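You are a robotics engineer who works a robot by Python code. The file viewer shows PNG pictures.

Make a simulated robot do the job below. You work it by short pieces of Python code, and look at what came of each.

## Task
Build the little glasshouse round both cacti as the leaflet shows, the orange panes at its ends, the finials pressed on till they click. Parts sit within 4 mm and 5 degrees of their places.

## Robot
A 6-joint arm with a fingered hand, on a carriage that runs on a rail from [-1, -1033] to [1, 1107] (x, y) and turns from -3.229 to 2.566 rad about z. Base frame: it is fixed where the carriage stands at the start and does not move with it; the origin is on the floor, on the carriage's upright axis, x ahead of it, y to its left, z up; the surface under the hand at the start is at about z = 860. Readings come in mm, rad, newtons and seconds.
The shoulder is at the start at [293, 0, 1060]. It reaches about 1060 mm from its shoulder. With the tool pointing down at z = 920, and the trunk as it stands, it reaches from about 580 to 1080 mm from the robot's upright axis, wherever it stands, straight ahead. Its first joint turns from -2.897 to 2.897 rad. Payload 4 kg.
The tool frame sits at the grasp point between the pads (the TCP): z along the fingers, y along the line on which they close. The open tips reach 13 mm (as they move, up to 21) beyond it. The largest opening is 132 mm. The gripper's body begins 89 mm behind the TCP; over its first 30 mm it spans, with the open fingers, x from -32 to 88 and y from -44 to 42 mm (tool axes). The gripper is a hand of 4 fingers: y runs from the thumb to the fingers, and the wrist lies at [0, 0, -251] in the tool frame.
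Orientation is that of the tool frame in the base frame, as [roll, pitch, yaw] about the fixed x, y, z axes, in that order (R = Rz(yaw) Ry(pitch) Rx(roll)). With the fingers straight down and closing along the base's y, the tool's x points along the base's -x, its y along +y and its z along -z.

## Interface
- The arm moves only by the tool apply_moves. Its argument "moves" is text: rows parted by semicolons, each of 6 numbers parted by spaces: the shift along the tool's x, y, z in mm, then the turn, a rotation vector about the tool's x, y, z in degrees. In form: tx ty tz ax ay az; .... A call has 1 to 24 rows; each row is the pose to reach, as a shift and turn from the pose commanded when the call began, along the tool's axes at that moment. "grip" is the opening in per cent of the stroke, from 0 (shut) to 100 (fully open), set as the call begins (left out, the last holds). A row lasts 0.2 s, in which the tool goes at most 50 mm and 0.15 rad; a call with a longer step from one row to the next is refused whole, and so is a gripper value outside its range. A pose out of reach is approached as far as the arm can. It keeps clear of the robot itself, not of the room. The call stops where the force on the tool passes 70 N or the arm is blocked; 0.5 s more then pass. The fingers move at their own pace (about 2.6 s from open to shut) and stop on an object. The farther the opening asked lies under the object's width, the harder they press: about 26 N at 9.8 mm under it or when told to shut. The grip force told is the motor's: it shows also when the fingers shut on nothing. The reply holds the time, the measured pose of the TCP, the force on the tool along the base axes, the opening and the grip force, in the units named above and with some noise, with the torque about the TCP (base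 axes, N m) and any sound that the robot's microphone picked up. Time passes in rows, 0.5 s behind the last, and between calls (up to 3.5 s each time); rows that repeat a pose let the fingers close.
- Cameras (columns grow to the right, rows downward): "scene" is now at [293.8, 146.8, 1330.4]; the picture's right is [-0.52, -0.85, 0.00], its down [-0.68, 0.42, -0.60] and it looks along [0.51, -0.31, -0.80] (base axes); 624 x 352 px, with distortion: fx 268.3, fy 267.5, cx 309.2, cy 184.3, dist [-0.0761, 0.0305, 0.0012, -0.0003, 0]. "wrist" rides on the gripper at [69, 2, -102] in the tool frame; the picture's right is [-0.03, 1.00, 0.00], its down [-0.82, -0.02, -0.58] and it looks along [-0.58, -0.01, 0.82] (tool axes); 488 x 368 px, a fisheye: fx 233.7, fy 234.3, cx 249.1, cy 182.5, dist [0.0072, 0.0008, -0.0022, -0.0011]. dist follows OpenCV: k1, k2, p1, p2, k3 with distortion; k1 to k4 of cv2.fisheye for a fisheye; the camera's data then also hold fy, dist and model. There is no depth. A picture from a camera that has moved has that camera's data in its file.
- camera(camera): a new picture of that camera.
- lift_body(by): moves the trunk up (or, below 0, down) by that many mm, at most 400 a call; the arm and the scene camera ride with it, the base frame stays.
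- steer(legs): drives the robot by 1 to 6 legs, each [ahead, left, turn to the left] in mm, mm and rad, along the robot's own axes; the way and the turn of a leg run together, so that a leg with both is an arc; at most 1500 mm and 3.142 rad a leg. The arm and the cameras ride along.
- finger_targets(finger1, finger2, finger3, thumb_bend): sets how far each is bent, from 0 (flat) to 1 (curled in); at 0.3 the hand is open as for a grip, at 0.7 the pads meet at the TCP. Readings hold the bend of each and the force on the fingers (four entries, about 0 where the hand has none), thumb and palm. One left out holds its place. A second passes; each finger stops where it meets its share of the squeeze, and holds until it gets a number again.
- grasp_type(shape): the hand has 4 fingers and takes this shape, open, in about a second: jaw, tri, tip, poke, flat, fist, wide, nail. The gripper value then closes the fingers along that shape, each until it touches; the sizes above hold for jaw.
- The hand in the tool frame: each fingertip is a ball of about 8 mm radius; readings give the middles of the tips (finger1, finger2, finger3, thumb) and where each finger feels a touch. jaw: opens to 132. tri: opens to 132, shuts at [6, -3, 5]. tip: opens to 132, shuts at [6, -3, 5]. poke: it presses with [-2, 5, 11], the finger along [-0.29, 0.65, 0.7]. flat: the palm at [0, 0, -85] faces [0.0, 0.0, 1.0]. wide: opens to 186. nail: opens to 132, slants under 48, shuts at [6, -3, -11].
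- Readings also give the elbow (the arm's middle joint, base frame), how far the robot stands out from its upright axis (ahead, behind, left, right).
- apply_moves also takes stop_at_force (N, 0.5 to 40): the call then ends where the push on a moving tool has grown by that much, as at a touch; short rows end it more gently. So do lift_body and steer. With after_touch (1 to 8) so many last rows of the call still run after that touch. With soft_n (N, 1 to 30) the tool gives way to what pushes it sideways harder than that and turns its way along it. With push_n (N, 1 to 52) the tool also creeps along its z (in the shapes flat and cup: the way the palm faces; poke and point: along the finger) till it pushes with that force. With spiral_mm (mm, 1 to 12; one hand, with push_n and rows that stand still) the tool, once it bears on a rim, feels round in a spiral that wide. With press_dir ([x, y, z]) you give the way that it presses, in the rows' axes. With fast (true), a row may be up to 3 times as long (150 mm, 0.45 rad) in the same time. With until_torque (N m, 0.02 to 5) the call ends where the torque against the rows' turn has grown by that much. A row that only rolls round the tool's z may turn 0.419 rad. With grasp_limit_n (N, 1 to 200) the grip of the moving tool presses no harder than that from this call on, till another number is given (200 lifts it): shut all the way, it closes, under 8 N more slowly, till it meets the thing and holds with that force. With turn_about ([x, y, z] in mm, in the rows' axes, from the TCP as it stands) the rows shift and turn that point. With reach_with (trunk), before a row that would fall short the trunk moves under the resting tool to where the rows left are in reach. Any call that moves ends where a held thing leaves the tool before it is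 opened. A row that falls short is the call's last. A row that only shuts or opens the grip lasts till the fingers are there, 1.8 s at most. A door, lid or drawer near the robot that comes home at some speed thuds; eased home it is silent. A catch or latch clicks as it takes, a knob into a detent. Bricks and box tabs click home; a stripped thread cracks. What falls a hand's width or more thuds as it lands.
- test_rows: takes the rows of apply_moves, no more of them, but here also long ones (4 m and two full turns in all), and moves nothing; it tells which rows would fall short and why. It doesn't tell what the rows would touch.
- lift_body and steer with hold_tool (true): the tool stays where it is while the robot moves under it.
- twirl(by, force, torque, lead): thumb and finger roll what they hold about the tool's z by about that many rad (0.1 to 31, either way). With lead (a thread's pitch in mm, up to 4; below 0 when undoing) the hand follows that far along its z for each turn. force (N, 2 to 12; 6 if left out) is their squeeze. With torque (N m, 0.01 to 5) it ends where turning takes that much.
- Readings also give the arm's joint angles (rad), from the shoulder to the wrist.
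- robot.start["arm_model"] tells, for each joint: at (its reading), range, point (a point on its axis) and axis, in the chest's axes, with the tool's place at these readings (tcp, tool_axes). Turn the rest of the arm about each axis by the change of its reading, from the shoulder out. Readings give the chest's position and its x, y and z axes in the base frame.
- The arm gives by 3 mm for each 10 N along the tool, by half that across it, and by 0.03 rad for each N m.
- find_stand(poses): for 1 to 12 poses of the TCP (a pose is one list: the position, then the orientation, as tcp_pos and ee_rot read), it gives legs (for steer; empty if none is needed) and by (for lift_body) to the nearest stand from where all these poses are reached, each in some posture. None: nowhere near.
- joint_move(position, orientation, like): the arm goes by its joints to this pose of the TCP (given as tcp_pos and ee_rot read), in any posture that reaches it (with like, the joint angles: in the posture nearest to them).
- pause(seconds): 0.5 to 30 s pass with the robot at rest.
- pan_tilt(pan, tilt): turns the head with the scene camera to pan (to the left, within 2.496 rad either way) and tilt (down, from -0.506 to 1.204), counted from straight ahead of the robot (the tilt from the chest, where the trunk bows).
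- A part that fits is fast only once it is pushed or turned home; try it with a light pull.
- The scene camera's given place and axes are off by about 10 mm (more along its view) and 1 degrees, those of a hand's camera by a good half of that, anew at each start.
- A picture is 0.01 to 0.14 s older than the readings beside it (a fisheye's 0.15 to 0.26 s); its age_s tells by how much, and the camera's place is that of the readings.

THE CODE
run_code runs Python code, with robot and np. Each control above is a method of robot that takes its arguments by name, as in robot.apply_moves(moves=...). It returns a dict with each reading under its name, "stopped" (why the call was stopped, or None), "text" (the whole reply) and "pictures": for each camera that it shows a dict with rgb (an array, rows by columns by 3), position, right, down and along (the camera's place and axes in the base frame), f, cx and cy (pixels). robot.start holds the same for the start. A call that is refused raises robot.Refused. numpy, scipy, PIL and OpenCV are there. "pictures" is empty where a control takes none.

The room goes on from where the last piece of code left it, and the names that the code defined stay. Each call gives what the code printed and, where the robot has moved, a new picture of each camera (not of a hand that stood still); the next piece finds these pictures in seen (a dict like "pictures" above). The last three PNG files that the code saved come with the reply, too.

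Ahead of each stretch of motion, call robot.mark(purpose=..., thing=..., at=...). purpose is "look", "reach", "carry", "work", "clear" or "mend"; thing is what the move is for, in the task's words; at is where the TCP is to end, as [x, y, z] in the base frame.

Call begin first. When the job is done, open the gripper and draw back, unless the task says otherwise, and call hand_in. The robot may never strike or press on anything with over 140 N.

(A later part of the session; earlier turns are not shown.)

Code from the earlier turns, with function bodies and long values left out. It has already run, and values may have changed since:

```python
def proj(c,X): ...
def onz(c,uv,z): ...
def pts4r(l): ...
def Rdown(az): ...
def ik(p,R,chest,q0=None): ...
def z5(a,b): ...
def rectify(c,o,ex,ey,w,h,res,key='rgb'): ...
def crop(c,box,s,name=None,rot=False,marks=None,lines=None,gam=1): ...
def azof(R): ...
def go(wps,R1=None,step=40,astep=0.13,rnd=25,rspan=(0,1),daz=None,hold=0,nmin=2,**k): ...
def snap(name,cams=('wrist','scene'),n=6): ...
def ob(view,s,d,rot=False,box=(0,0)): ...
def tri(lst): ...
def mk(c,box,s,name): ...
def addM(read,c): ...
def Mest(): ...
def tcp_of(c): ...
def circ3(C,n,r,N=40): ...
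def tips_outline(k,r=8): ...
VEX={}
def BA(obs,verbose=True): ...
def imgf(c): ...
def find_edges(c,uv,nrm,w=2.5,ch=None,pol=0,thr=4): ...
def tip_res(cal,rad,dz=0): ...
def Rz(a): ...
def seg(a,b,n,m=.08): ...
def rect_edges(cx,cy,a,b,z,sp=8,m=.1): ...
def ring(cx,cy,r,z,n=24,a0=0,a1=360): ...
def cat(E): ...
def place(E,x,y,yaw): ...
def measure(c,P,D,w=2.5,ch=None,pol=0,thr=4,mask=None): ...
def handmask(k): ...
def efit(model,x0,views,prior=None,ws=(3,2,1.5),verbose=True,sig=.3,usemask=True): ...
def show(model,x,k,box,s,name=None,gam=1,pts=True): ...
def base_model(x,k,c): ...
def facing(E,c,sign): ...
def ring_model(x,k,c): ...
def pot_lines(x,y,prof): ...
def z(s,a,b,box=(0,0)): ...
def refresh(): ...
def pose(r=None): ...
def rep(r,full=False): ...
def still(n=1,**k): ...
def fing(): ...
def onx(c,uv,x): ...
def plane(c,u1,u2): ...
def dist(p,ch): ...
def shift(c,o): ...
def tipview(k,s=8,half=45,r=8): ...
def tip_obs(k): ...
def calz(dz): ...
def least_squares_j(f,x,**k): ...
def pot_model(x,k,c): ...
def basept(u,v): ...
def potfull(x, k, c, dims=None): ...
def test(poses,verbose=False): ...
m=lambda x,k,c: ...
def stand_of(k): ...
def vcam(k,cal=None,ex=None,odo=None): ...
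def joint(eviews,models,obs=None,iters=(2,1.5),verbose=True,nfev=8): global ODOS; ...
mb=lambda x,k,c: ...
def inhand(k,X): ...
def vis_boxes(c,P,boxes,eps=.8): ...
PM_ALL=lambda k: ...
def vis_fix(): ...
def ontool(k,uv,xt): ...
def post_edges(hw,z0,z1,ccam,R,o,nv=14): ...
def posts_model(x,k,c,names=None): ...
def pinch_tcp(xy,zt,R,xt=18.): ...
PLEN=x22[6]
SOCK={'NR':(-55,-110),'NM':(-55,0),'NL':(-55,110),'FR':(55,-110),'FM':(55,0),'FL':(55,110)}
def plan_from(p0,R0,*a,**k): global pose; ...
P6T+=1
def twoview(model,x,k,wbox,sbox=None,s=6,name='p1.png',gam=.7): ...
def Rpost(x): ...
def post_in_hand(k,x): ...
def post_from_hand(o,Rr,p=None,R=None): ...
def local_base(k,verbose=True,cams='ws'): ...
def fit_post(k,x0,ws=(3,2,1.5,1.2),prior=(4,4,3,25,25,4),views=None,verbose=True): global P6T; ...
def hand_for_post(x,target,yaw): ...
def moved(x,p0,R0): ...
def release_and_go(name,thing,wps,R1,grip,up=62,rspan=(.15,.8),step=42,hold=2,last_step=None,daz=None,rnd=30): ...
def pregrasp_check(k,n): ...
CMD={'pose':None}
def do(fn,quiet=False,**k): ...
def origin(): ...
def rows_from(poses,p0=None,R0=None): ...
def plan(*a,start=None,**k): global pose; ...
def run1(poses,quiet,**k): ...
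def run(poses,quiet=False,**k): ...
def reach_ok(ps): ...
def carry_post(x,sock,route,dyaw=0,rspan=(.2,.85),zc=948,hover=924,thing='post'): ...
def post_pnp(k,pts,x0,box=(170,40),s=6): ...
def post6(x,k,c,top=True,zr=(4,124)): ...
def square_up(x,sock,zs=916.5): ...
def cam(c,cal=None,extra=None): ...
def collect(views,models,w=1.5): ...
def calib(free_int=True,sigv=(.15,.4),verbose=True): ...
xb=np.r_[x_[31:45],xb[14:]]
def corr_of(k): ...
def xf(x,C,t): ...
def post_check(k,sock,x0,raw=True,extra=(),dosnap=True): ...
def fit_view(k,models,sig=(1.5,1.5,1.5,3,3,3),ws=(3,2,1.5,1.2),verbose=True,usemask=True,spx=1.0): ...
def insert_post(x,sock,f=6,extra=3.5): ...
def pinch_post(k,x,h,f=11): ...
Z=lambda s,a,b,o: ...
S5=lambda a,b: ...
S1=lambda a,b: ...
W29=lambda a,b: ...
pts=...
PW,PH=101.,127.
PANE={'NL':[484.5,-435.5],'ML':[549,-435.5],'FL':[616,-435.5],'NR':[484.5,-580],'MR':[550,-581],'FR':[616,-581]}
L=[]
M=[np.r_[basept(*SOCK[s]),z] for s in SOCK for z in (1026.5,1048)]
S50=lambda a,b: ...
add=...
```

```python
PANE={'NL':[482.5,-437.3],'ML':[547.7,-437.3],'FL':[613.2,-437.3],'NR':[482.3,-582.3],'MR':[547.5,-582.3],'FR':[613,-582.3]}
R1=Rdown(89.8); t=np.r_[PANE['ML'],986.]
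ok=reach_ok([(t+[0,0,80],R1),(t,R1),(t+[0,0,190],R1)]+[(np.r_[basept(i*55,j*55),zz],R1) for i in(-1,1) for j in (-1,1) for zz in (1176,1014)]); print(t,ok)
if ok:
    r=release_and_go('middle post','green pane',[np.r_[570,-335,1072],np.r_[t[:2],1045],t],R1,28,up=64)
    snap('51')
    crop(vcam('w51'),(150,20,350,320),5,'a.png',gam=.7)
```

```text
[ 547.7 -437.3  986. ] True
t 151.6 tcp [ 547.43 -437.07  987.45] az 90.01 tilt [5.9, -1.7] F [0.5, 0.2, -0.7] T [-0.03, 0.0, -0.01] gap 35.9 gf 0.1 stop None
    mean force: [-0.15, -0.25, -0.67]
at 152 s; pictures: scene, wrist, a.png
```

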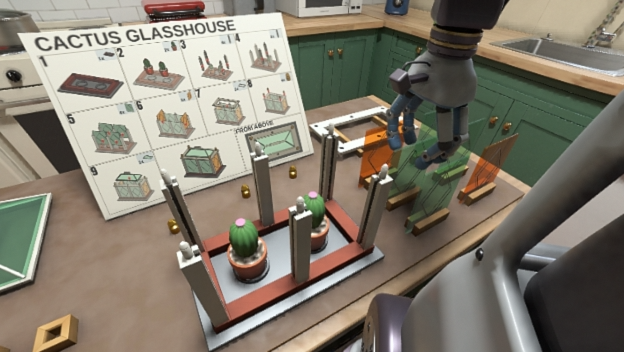

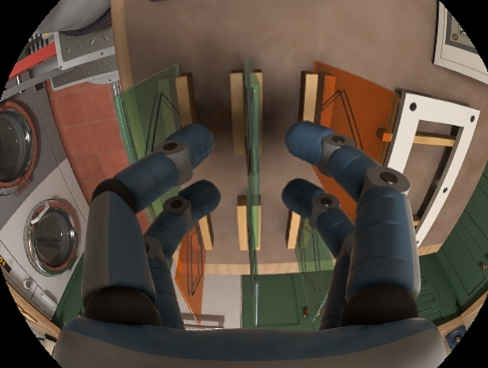

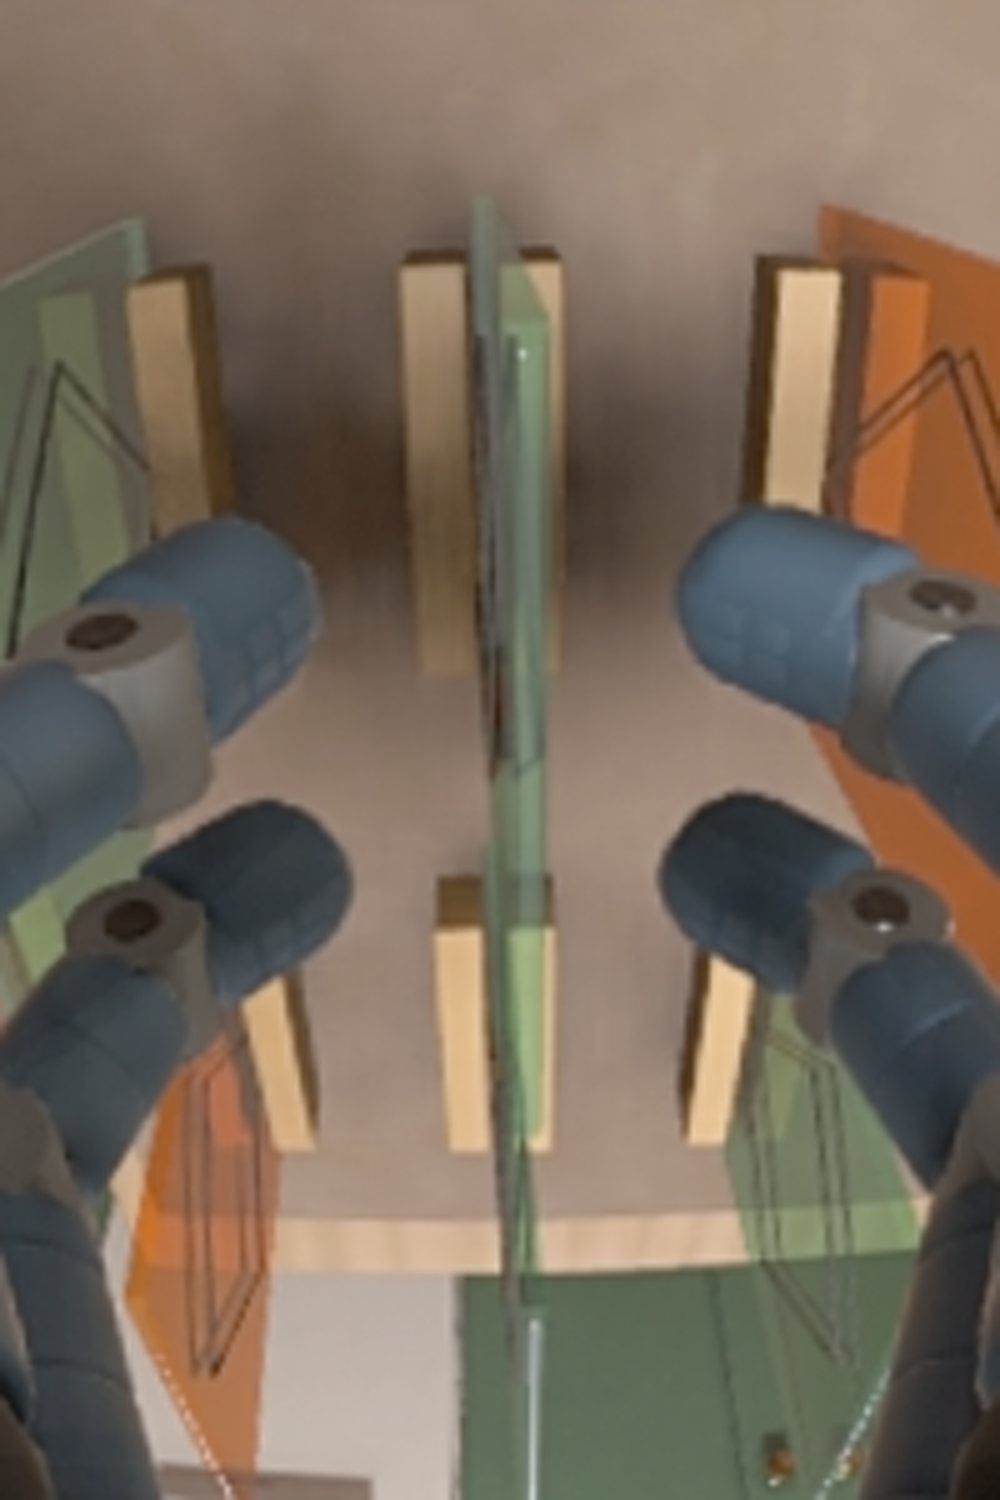

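```python
PD=np.array([3.6,100.,128.])  # thickness,width,height
CH={'g':(-.8,1.,-.2),'o':(.9,-.3,-.6)}; PC={}
def pane_edges(x,dims):
    T,W,H=dims; R=Rpost(x); o=np.array(x[:3])
    V={(i,j,l):o+R@[i*T/2,j*W/2,(l+1)/2*H] for i in(-1,1) for j in(-1,1) for l in(-1,1)}
    return V,R,o+R@[0,0,H/2]
def pane_model(col='g',free=False,skip=None,n=26,thr=1.6):
    tag=object()
    def model(x,k,c):
        dims=x[6:9] if free else PD
        V,R,ctr=pane_edges(x,dims)
        if (tag,k) not in PC:
            a=R.T@(c['position']-ctr); h=np.array(dims)/2; vis=lambda ax,s:s*a[ax]>h[ax]; E=[]
            for ax in range(3):
                o1,o2=[q for q in range(3) if q!=ax]
                for s1 in(-1,1):
                    for s2 in(-1,1):
                        if vis(o1,s1)!=vis(o2,s2):
                            i0=[0]*3; i0[o1]=s1; i0[o2]=s2; i1=list(i0); i0[ax]=-1; i1[ax]=1
                            A,B=V[tuple(i0)],V[tuple(i1)]; m=(A+B)/2; d=(B-A)/np.linalg.norm(B-A)
                            inn=ctr-m; inn-=d*(inn@d); u=proj(c,np.array([m,m+.3*d,m+.02*inn])); tg=u[1]-u[0]; pol=1 if np.array([tg[1],-tg[0]])@(u[2]-u[0])>0 else -1
                            if ax==0 and np.linalg.norm(np.diff(proj(c,np.array([A,B])),axis=0))<2.8: continue
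                            if skip and skip(k,ax,i0): continue
                            E.append((tuple(i0),tuple(i1),3 if ax==0 else n,pol,ax))
            PC[tag,k]=E
        return [seg(V[i0],V[i1],m,.4 if ax==0 else .04)+(dict(ch=CH[col],pol=pol,thr=thr),) for i0,i1,m,pol,ax in PC[tag,k]]
    return model
def pane_lines(x,dims=None):
    V,R,ctr=pane_edges(x,PD if dims is None else dims); L=[]
    for i in(-1,1): L.append([V[i,-1,-1],V[i,1,-1],V[i,1,1],V[i,-1,1],V[i,-1,-1]])
    for j in(-1,1):
        for l in(-1,1): L.append([V[-1,j,l],V[1,j,l]])
    return L
VEX['s51']=VEX['s50']
for n,col in (('NL','g'),('FL','o'),('ML','g'),('NR','o')):
    x0=np.r_[PANE[n][0]-.8,PANE[n][1],867,38,0,0,PD]
    xx=efit(pane_model(col,True),x0,['w51','s50'],prior=[2,3,1,15,3,1.5,.7,2,2],ws=(3,2,1.5,1.2))
    PANE[n+'fit']=xx
L=sum([pane_lines(PANE[n+'fit'],PANE[n+'fit'][6:]) for n in('NL','FL','ML','NR')],[])
crop(vcam('w51'),(100,40,410,330),6,'a.png',gam=.7,lines=L)
crop(vcam('s50'),(350,90,530,245),9,'b.png',lines=L)
```

```text
fit [ 481.23 -434.49  869.6    42.69   -0.05   -0.52    4.26   97.84  125.31] 
 sd [0.17 0.28 0.92 1.93 1.29 0.12 0.4  0.63 1.18] n 117 med px 0.10
fit [ 611.02 -435.7   868.91   49.08   -0.53   -0.32    3.98   98.83  126.31] 
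 sd [0.39 0.48 0.75 4.07 1.38 0.32 0.49 0.96 0.8 ] n 130 med px 0.12
fit [ 545.08 -434.68  866.97   37.11   -0.2    -0.33    3.53   99.28  129.56] 
 sd [0.13 0.28 0.89 1.51 2.46 0.07 0.18 0.35 0.9 ] n 152 med px 0.17
fit [ 480.25 -578.66  861.95   40.4    -1.09   -0.5     3.72  100.18  134.07] 
 sd [0.21 0.42 0.86 1.95 2.82 0.12 0.45 1.49 1.13] n 131 med px 0.07
at 152 s; pictures: a.png, b.png
```

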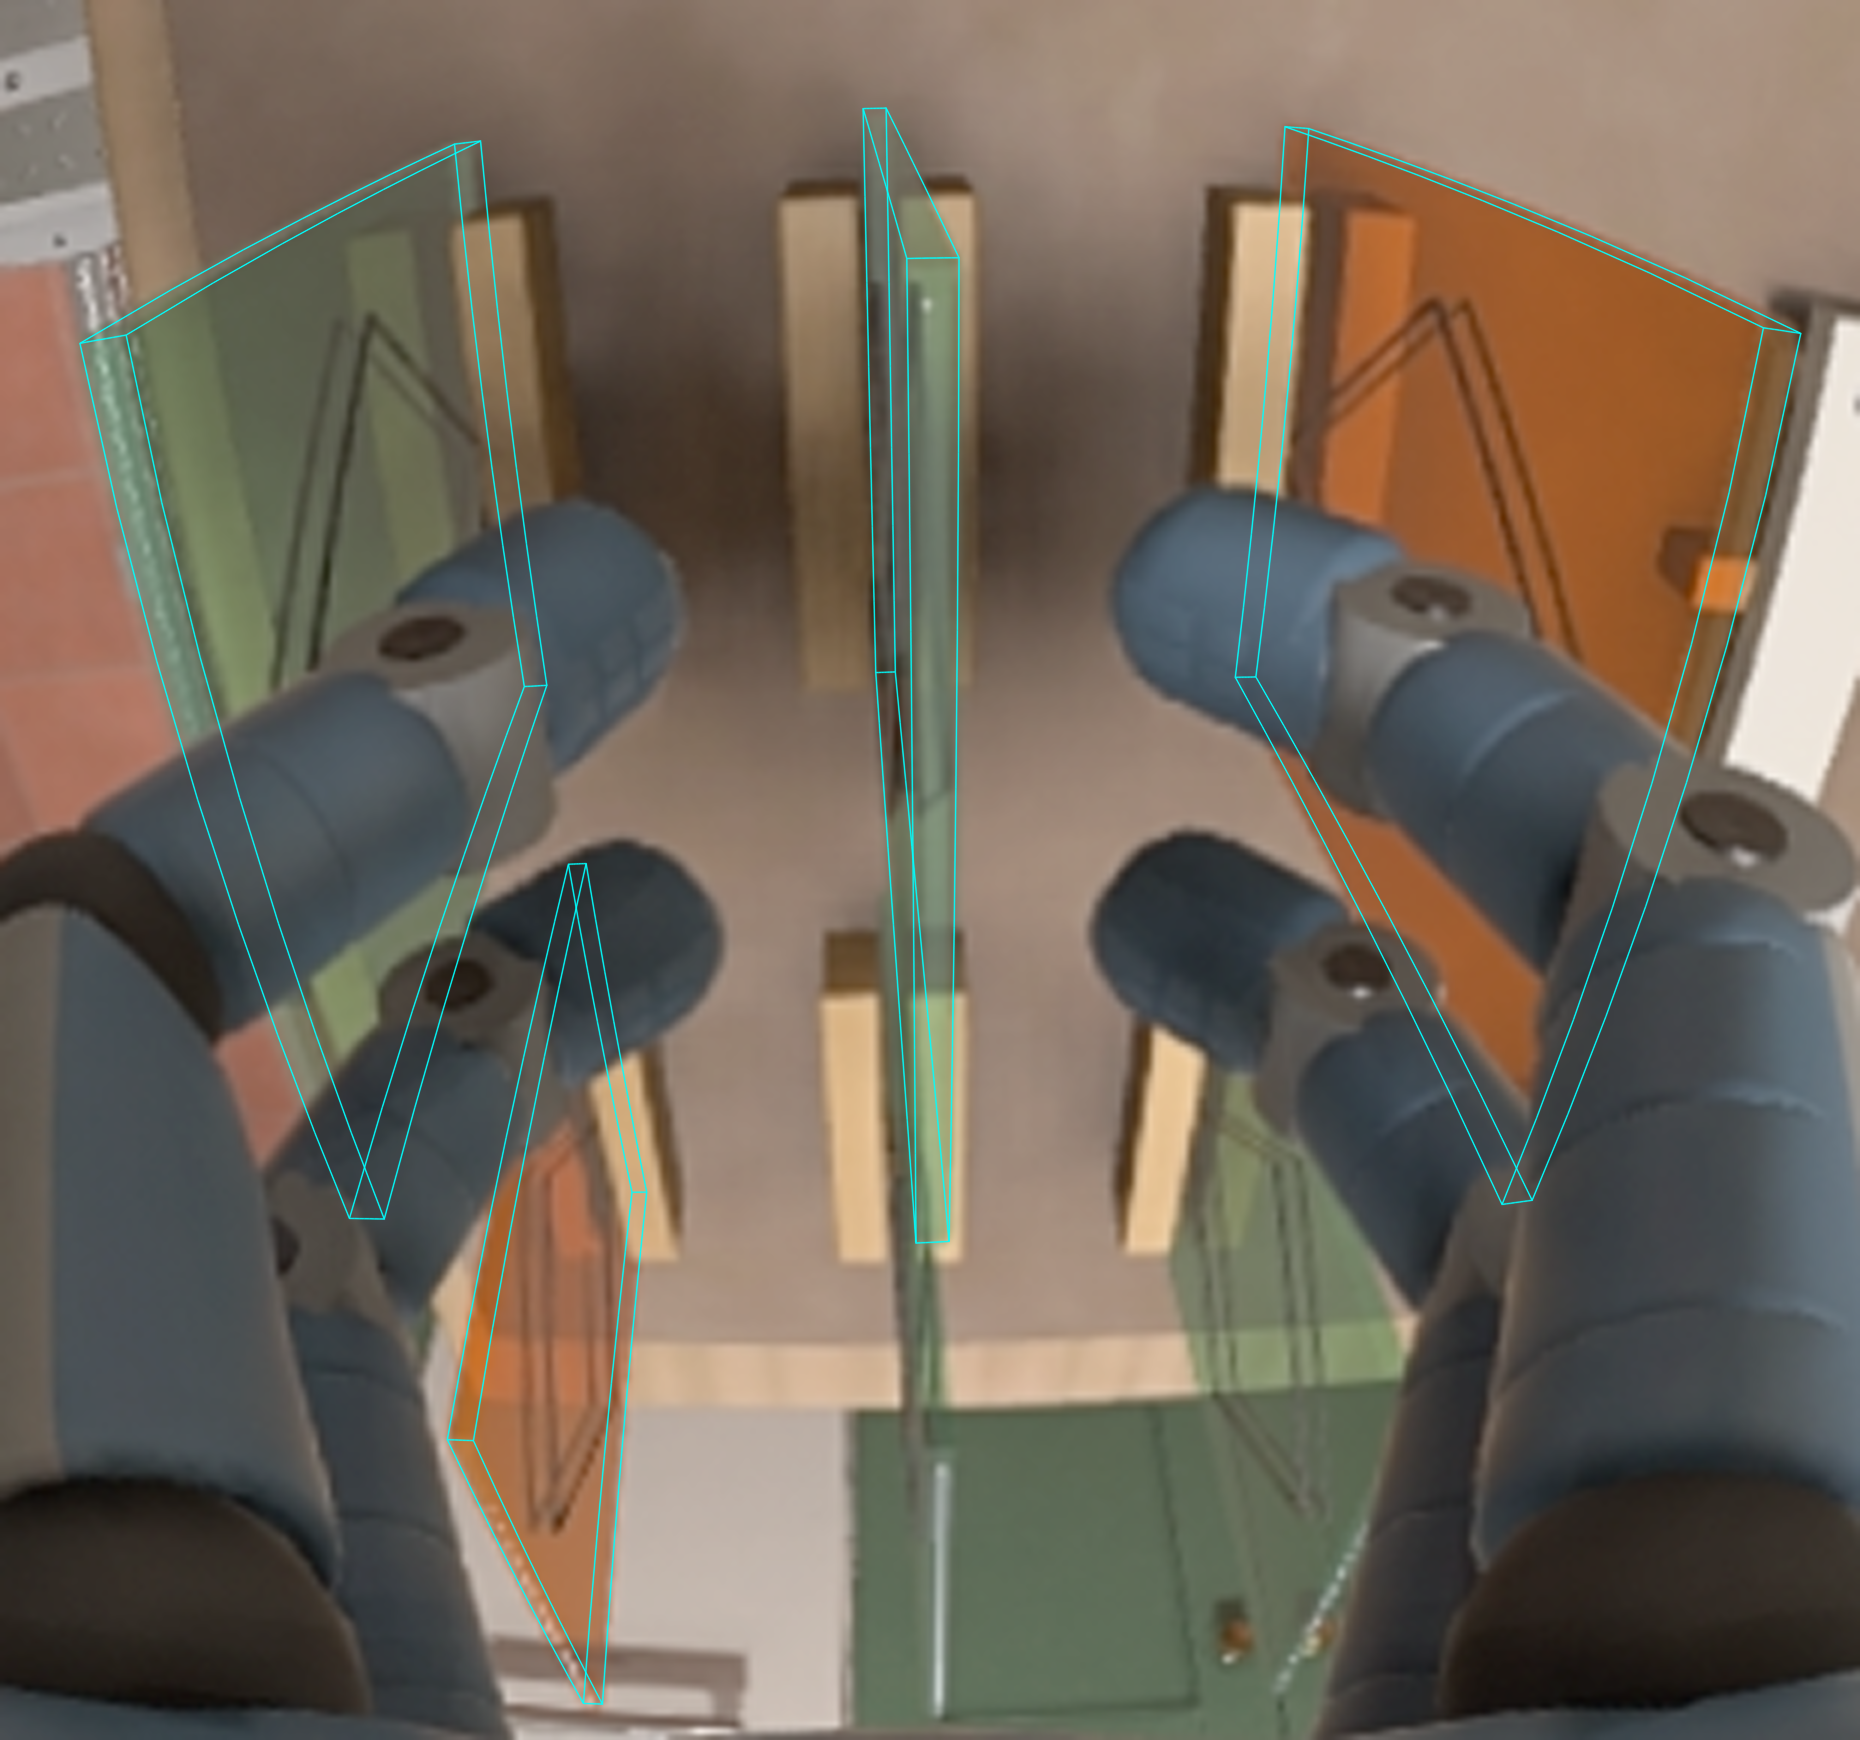

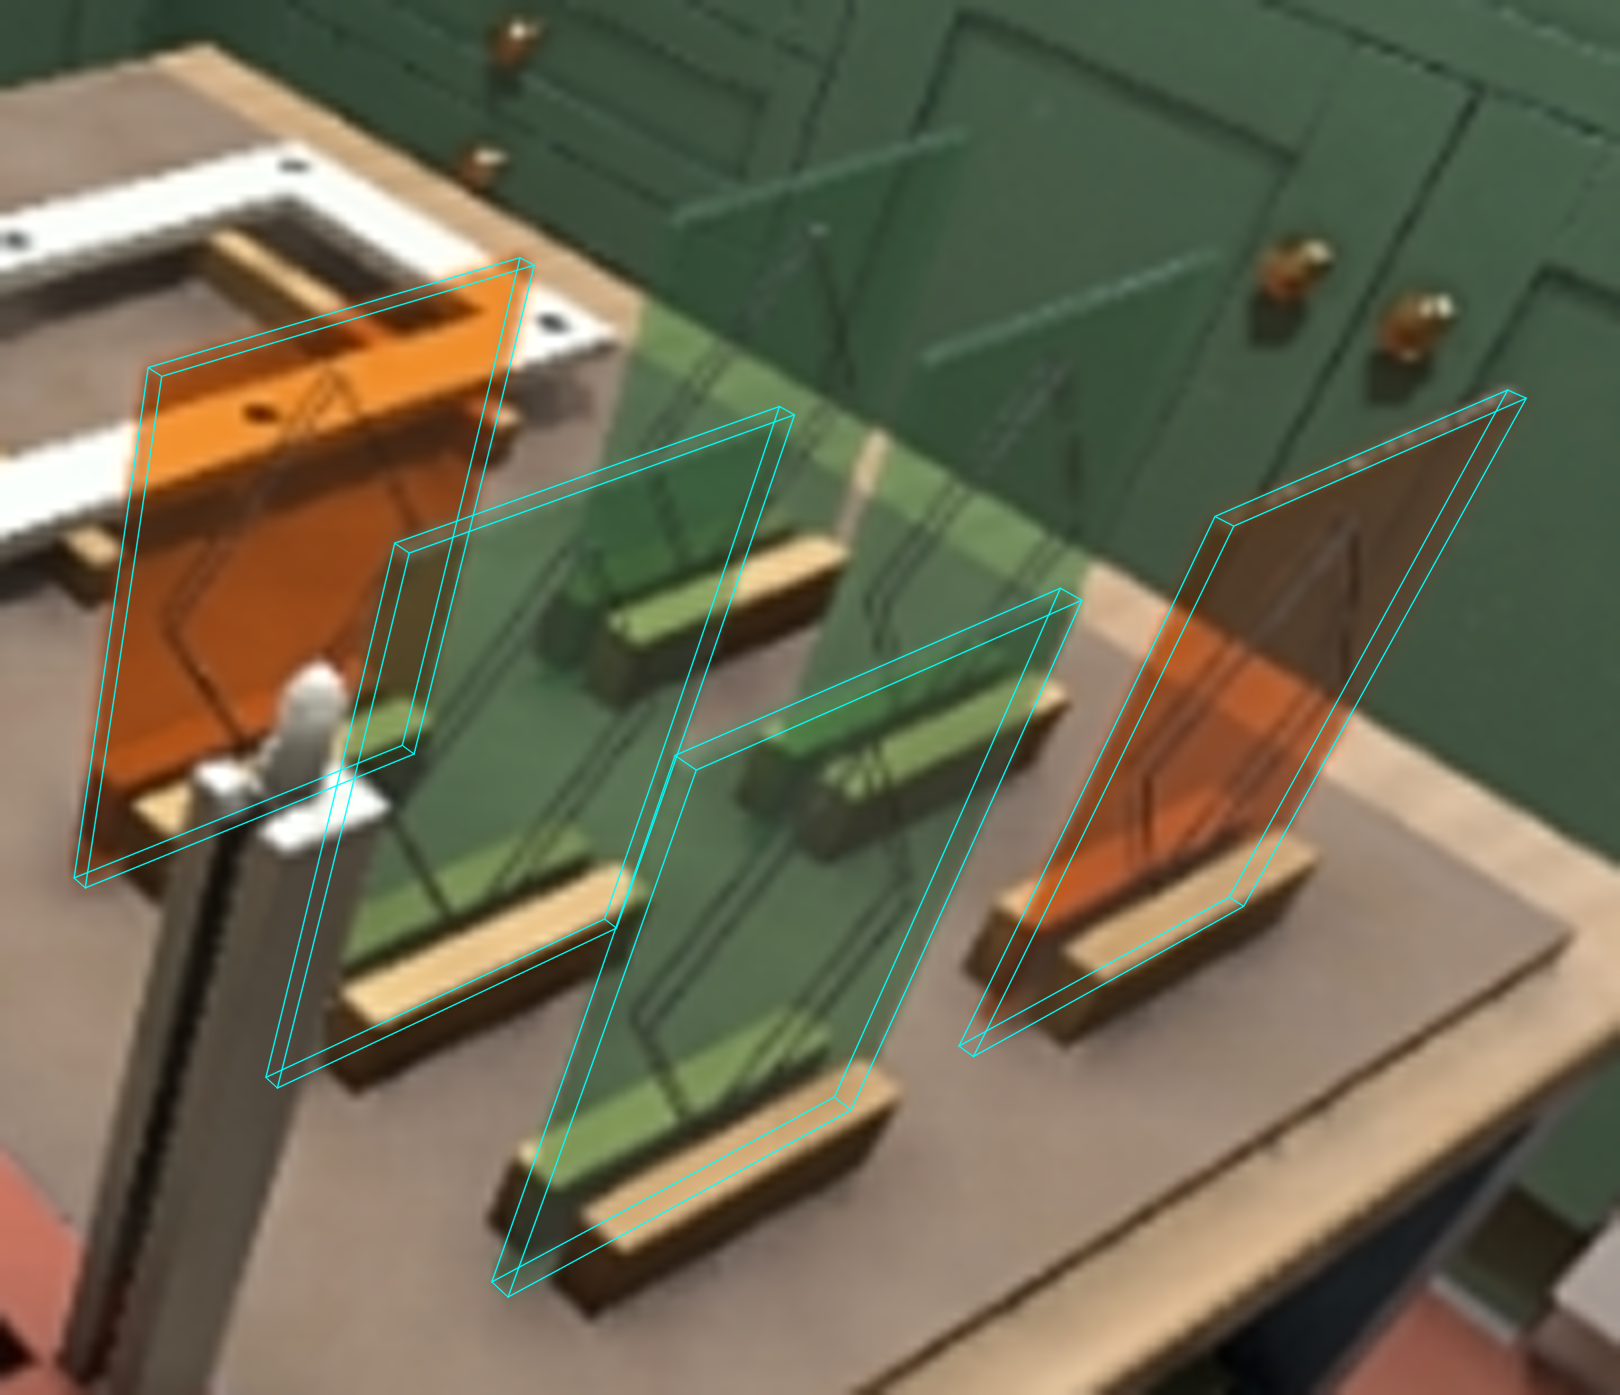

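```python
PD=np.array([3.7,99.,128.5])
p,R=pose(); t=np.r_[546.2,-435.2,986.5]
robot.mark(purpose='reach',thing='green pane',at=list(t))
r=run([(t,R)]*11,grip=0,grasp_limit_n=16)
fing(); snap('52'); VEX['s52']=VEX['s50']
x52=efit(pane_model('g'),np.r_[545.5,-434.7,867,5,0,-.3],['w52'],prior=[2,2,1,20,3,1.5],ws=(3,2,1.5,1.2))
crop(vcam('w52'),(190,40,310,260),7,'a.png',gam=.7,lines=pane_lines(x52))
```

```text
t 153.8 tcp [ 546.2  -437.37  987.16] az 90.06 tilt [5.1, -2.0] F [0.7, -0.4, 0.2] T [-0.03, 0.0, -0.01] gap 0.1 gf 16.1 stop None
    mean force: [0.08, 0.3, 0.12]
    touch: [[18.1, 2.9, 6.0], [-18.1, 2.8, 5.0], [-18.6, -1.5, 4.7], [18.2, -1.0, 5.4]]
   tips [[17.5, 7.7, 5.2], [-18.0, 7.2, 4.6], [-18.6, -6.5, 4.4], [19.4, -5.5, 4.9]] ff [13.6, 15.2, 15.3, 0.1, 13.7, 0.1] bend [0.7, 0.7, 0.71, 0.71]
fit [ 544.45 -435.86  875.62   17.44    5.06   -0.38] 
 sd [0.1  0.21 1.78 0.88 3.25 0.07] n 77 med px 0.10
at 154 s; pictures: scene, wrist, a.png
```

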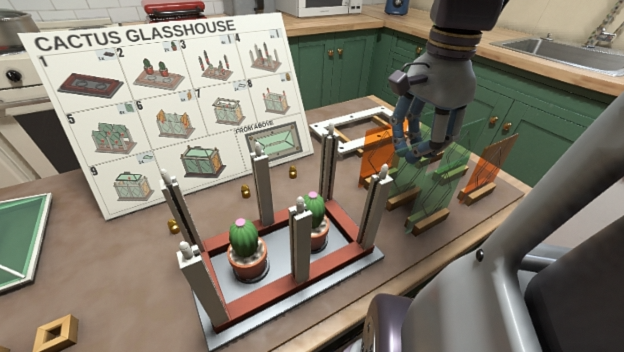

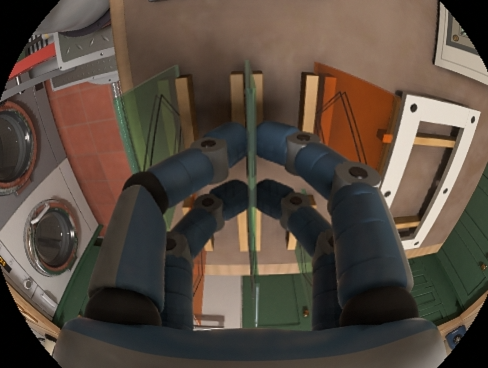

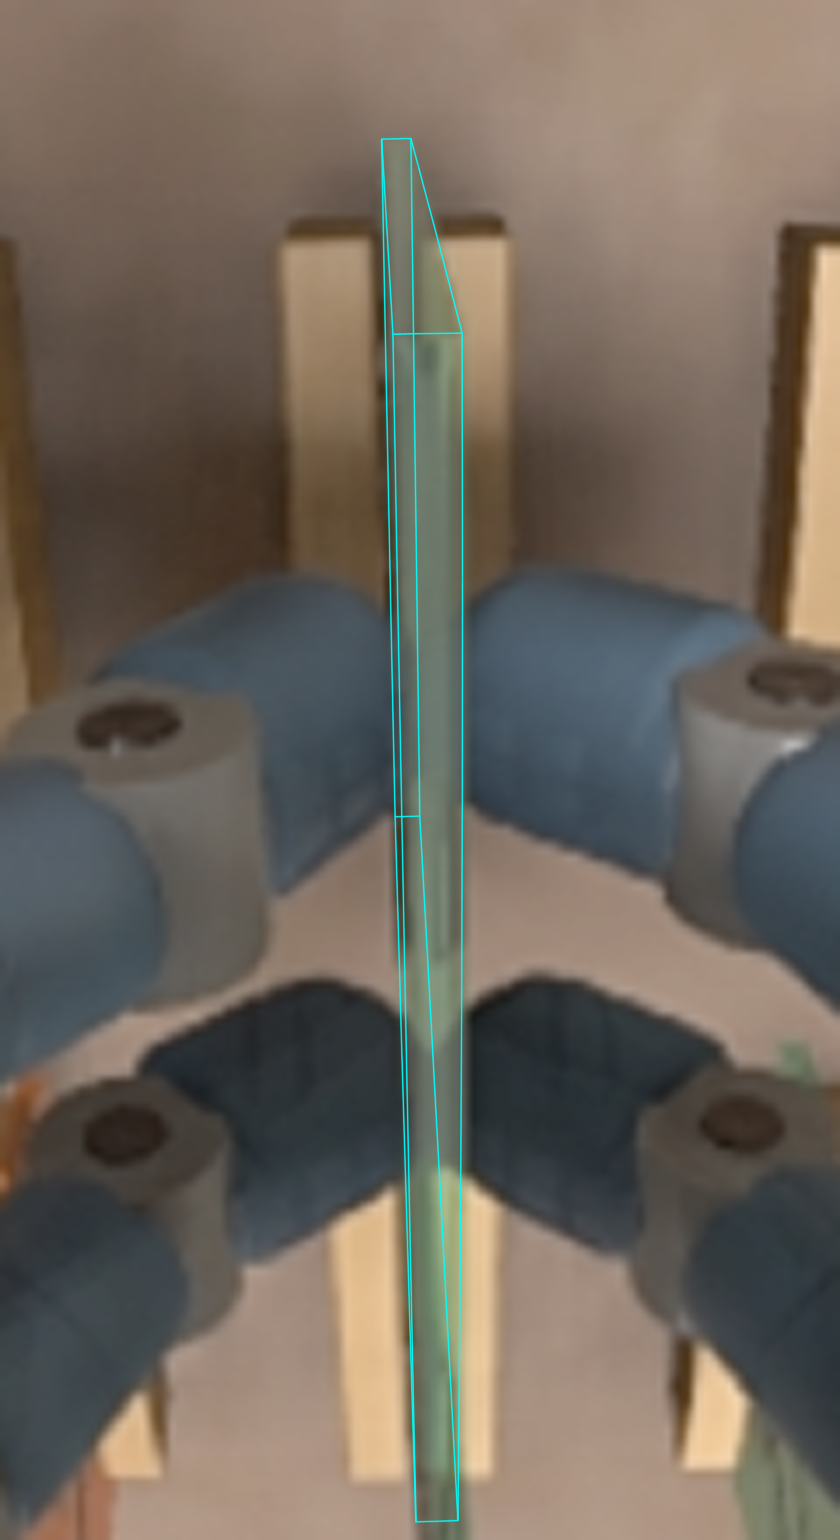

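```python
def fit_pane(k,x0,col,views=None,free=(0,1,3,5),prior=(3,3,3,25,10,2),ws=(3,2,1.5,1.2),verbose=True,skip=None):
    x0=np.array(x0,float); free=list(free); m=pane_model(col,skip=skip)
    def full(u): x=x0.copy(); x[free]=u; return x
    u=efit(lambda u,kk,c:m(full(u),kk,c),x0[free],views or ['w'+k],prior=[prior[i] for i in free],ws=ws,verbose=verbose)
    return full(u)
SLOT={'FL':(55,55,0),'FR':(55,-55,0),'NL':(-55,55,0),'NR':(-55,-55,0),'L':(0,110,90),'R':(0,-110,90)}
def carry_pane(x,slot,route,dyaw=0,rspan=(.3,.9),hover=1052,thing='green pane',keep_lean=0.):
    p,R=pose(); o,Rr=R.T@(x[:3]-p),R.T@Rpost(x); s=basept(*SLOT[slot][:2])
    R1=Rz(dyaw+xb[2])@Rr.T
    robot.mark(purpose='carry',thing=thing,at=list(np.r_[s,xb[8]]-R1@o))
    pp=[(x[:3]+[0,0,d],R) for d in (5,14,28)]
    pp+=plan([np.array(q,float) for q in route]+[np.r_[s,hover]],R1,start=pp[-1],step=36,astep=.14,rnd=35,rspan=rspan,hold=2)
    ps=[(q-Rq@o,Rq) for q,Rq in pp]
    if not reach_ok(ps): return None
    print('rows',len(ps)); run(ps); fing(); return post_from_hand(o,Rr)
x52=fit_pane('52',np.r_[545.,-434.7,867,15,0,-.3],'g')
xp=carry_pane(x52,'FL',[(545.5,-430,960),(552,-345,1054),(590,-200,1058)])
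print(xp)
snap('53')
crop(vcam('w53'),(170,30,330,270),7,'a.png',gam=.7)
crop(vcam('s53'),(130,0,400,260),6,'b.png',gam=.8)
```

```text
fit [ 544.66 -436.69   17.88   -0.27] 
 sd [0.13 0.16 0.96 0.09] n 73 med px 0.18
rows 18
t 157.6 tcp [ 598.44 -130.38 1172.05] az 89.92 tilt [17.8, -2.1] F [0.1, -0.7, -0.3] T [0.03, 0.02, 0.03] gap 0.1 gf 15.6 stop None
    mean force: [0.29, 0.42, -0.59]
    touch: [[18.4, 2.8, 5.1], [-18.7, 2.8, 4.9], [-17.6, -0.4, 5.2], [18.6, -1.2, 5.1]]
   tips [[17.5, 7.7, 5.2], [-18.0, 7.2, 4.6], [-18.6, -6.5, 4.4], [19.4, -5.5, 4.9]] ff [13.8, 15.1, 15.1, 0.1, 13.9, 0.1] bend [0.7, 0.7, 0.71, 0.71]
[ 598.44 -129.72 1051.89    5.08    0.12   -0.41]
at 158 s; pictures: scene, wrist, a.png, b.png
```

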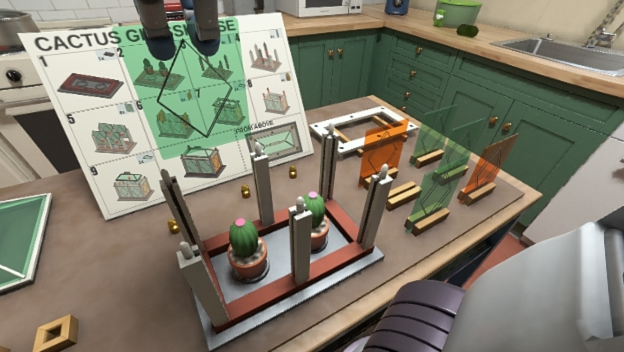

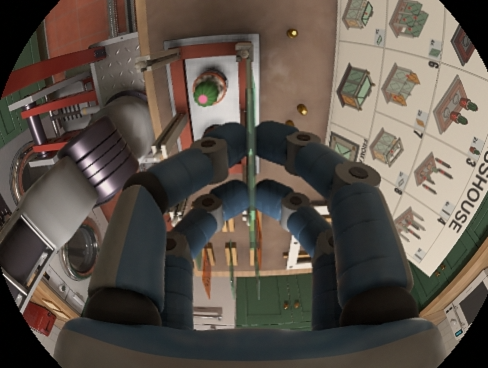

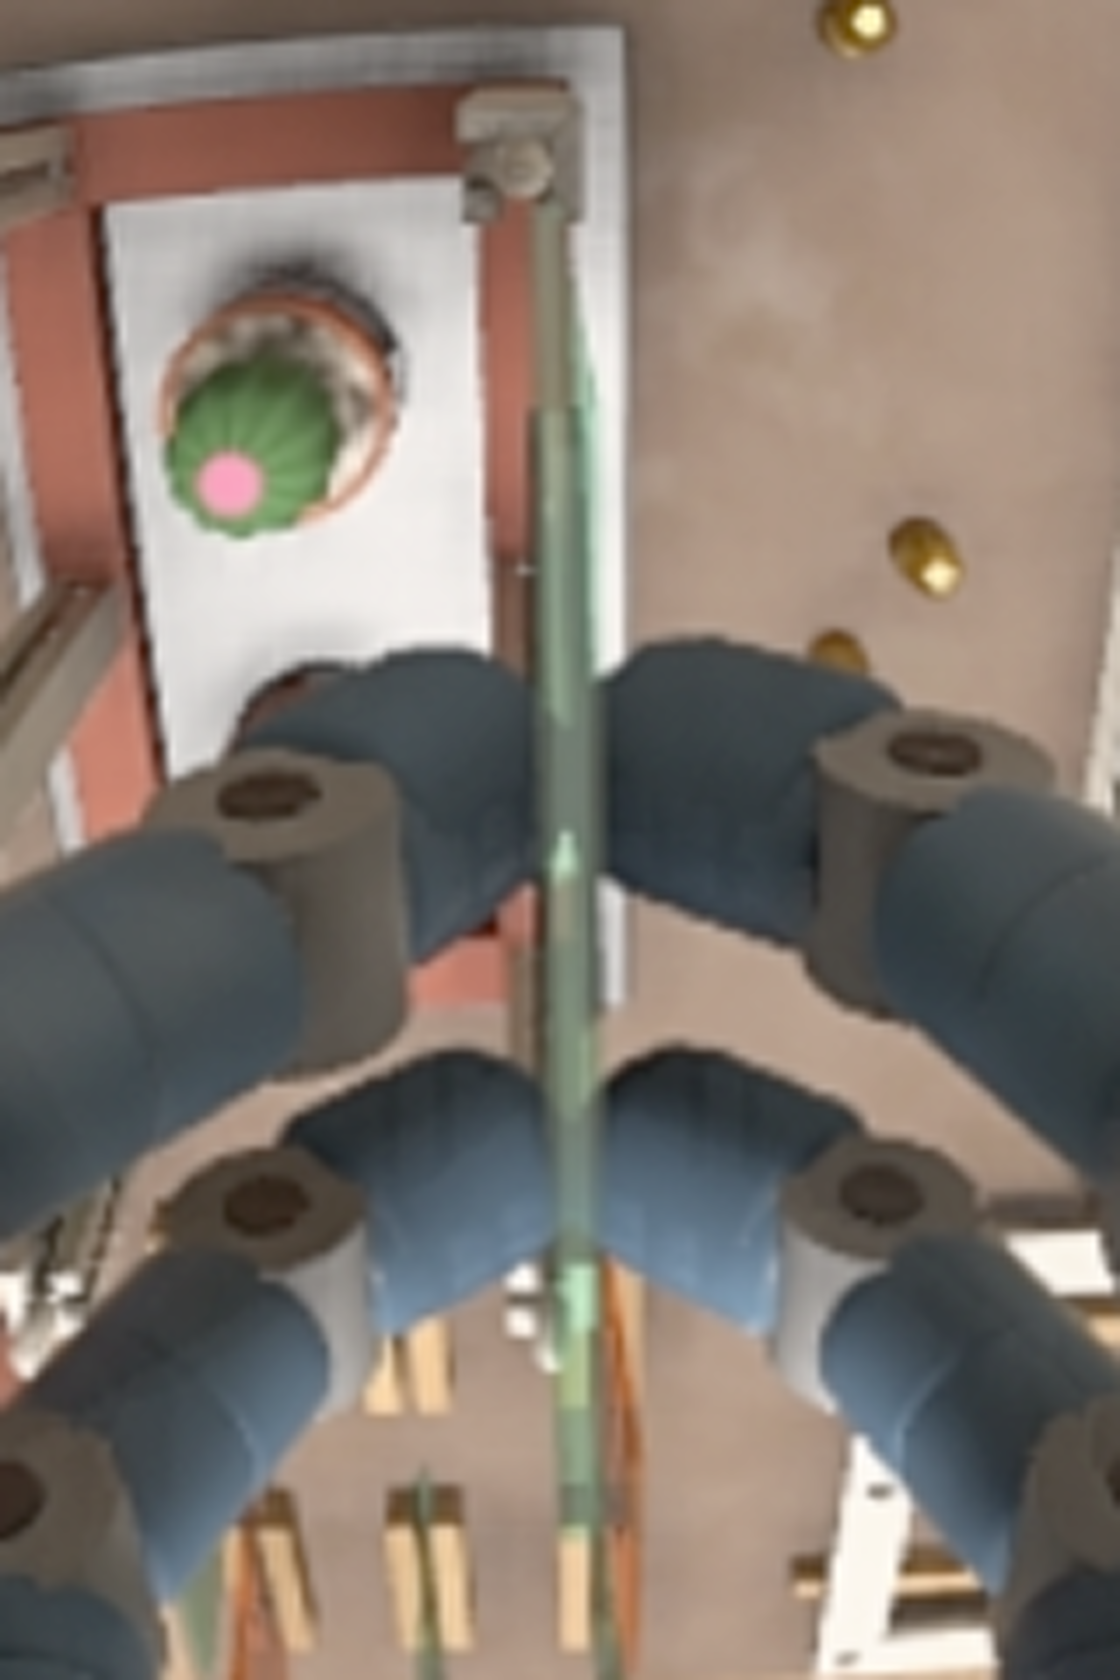

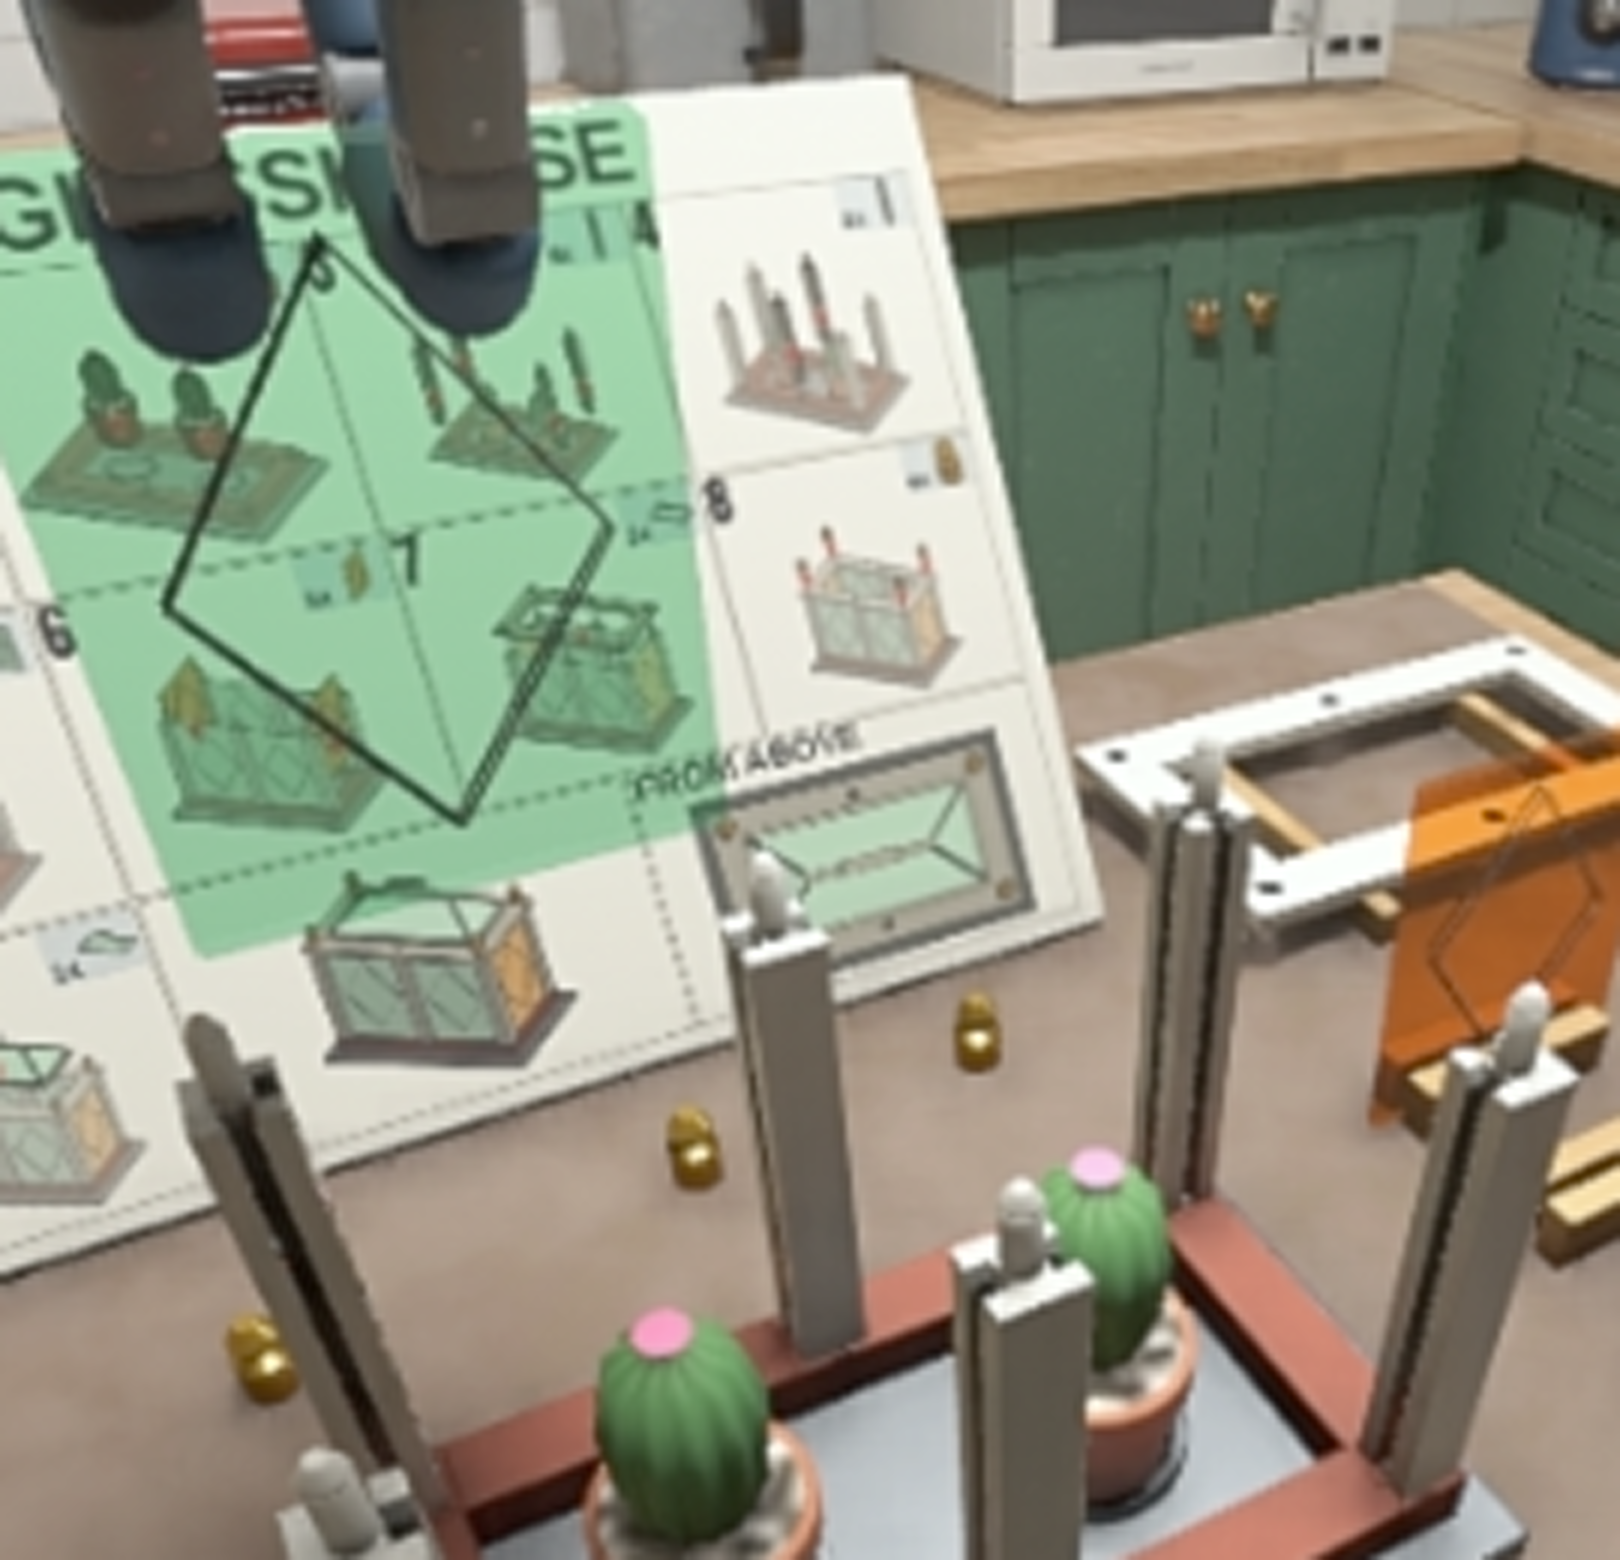

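```python
VEX['s53']=VEX['s50']
VEX['w53']=fit_view('w53',[(base_model,xb)])
x0=xf(xp,*corr_of('w53')); print(x0)
x53=fit_pane('53',x0,'g',views=['w53','s53'],free=range(6),ws=(4,3,2,1.5,1.2))
xx=efit(pane_model('g',True),np.r_[x53,PD],['w53','s53'],prior=[3,3,3,25,10,2,.7,2,2],ws=(2,1.5,1.2))
PT={}
def fit_tops(views,names=SOCK,verbose=True):
    global P6T
    for n in names:
        s=basept(*SOCK[n]); P6T+=1
        full=lambda u:np.r_[s+u[:2],xb[8]+.6,u[2:4],xb[2]]
        u=efit(lambda u,k,c:post6(full(u),k,c),np.zeros(4),views,prior=[.5,.5,15,15],ws=(2.5,1.5,1.2),verbose=False)
        x=full(u); PT[n]=x; top=x[:3]+Rpost(x)@[0,0,PLEN]
        if verbose: print('  ',n,'foot',u[:2],'lean',u[2:],'top off',top[:2]-s)
fit_tops(['w53','s53','w51','s51'][:2])
def post_lines(x):
    R=Rpost(x); C=[(9,9),(-9,9),(-9,-9),(9,-9),(9,9)]
    return [[x[:3]+R@(q+(PLEN,)) for q in C]]+[[x[:3]+R@(q+(zz,)) for zz in (0,PLEN)] for q in C[:4]]
L=pane_lines(x53)+sum([post_lines(PT[n]) for n in PT],[])
crop(vcam('w53'),(130,30,290,200),9,'a.png',gam=.7,lines=L)
crop(vcam('s53'),(110,0,400,290),6,'b.png',gam=.8,lines=L)
```

```text
view w53 dpos [ 0.08 -0.3   1.17] drot [-1.07 -0.41  0.2 ] n 112 med 0.22
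[ 598.63 -130.26 1053.14    4.68    1.18   -0.4 ]
fit [ 599.36 -129.43 1055.44   -1.18   -6.79   -0.41] 
 sd [0.09 0.17 0.09 0.82 1.97 0.06] n 141 med px 0.22
fit [ 599.46 -129.66 1055.43   -1.85   -9.84   -0.36    3.77  100.07  127.68] 
 sd [0.13 0.09 0.11 1.44 1.25 0.07 0.17 0.1  0.19] n 146 med px 0.11
   NR foot [0.4 0.2] lean [-0.16  0.62] top off [0.37 0.28]
   NM foot [ 0.68 -0.24] lean [-3.57 -3.01] top off [ 0.22 -0.63]
   NL foot [-0.26 -0.21] lean [-2.03 -3.96] top off [-0.52 -0.73]
   FR foot [0.02 1.05] lean [-0.84 -5.04] top off [-0.09  0.39]
   FM foot [-1.93  0.84] lean [13.41 -6.48] top off [-0.19 -0.  ]
   FL foot [2.12 0.59] lean [-17.52  -5.23] top off [-0.15 -0.09]
at 158 s; pictures: a.png, b.png
```

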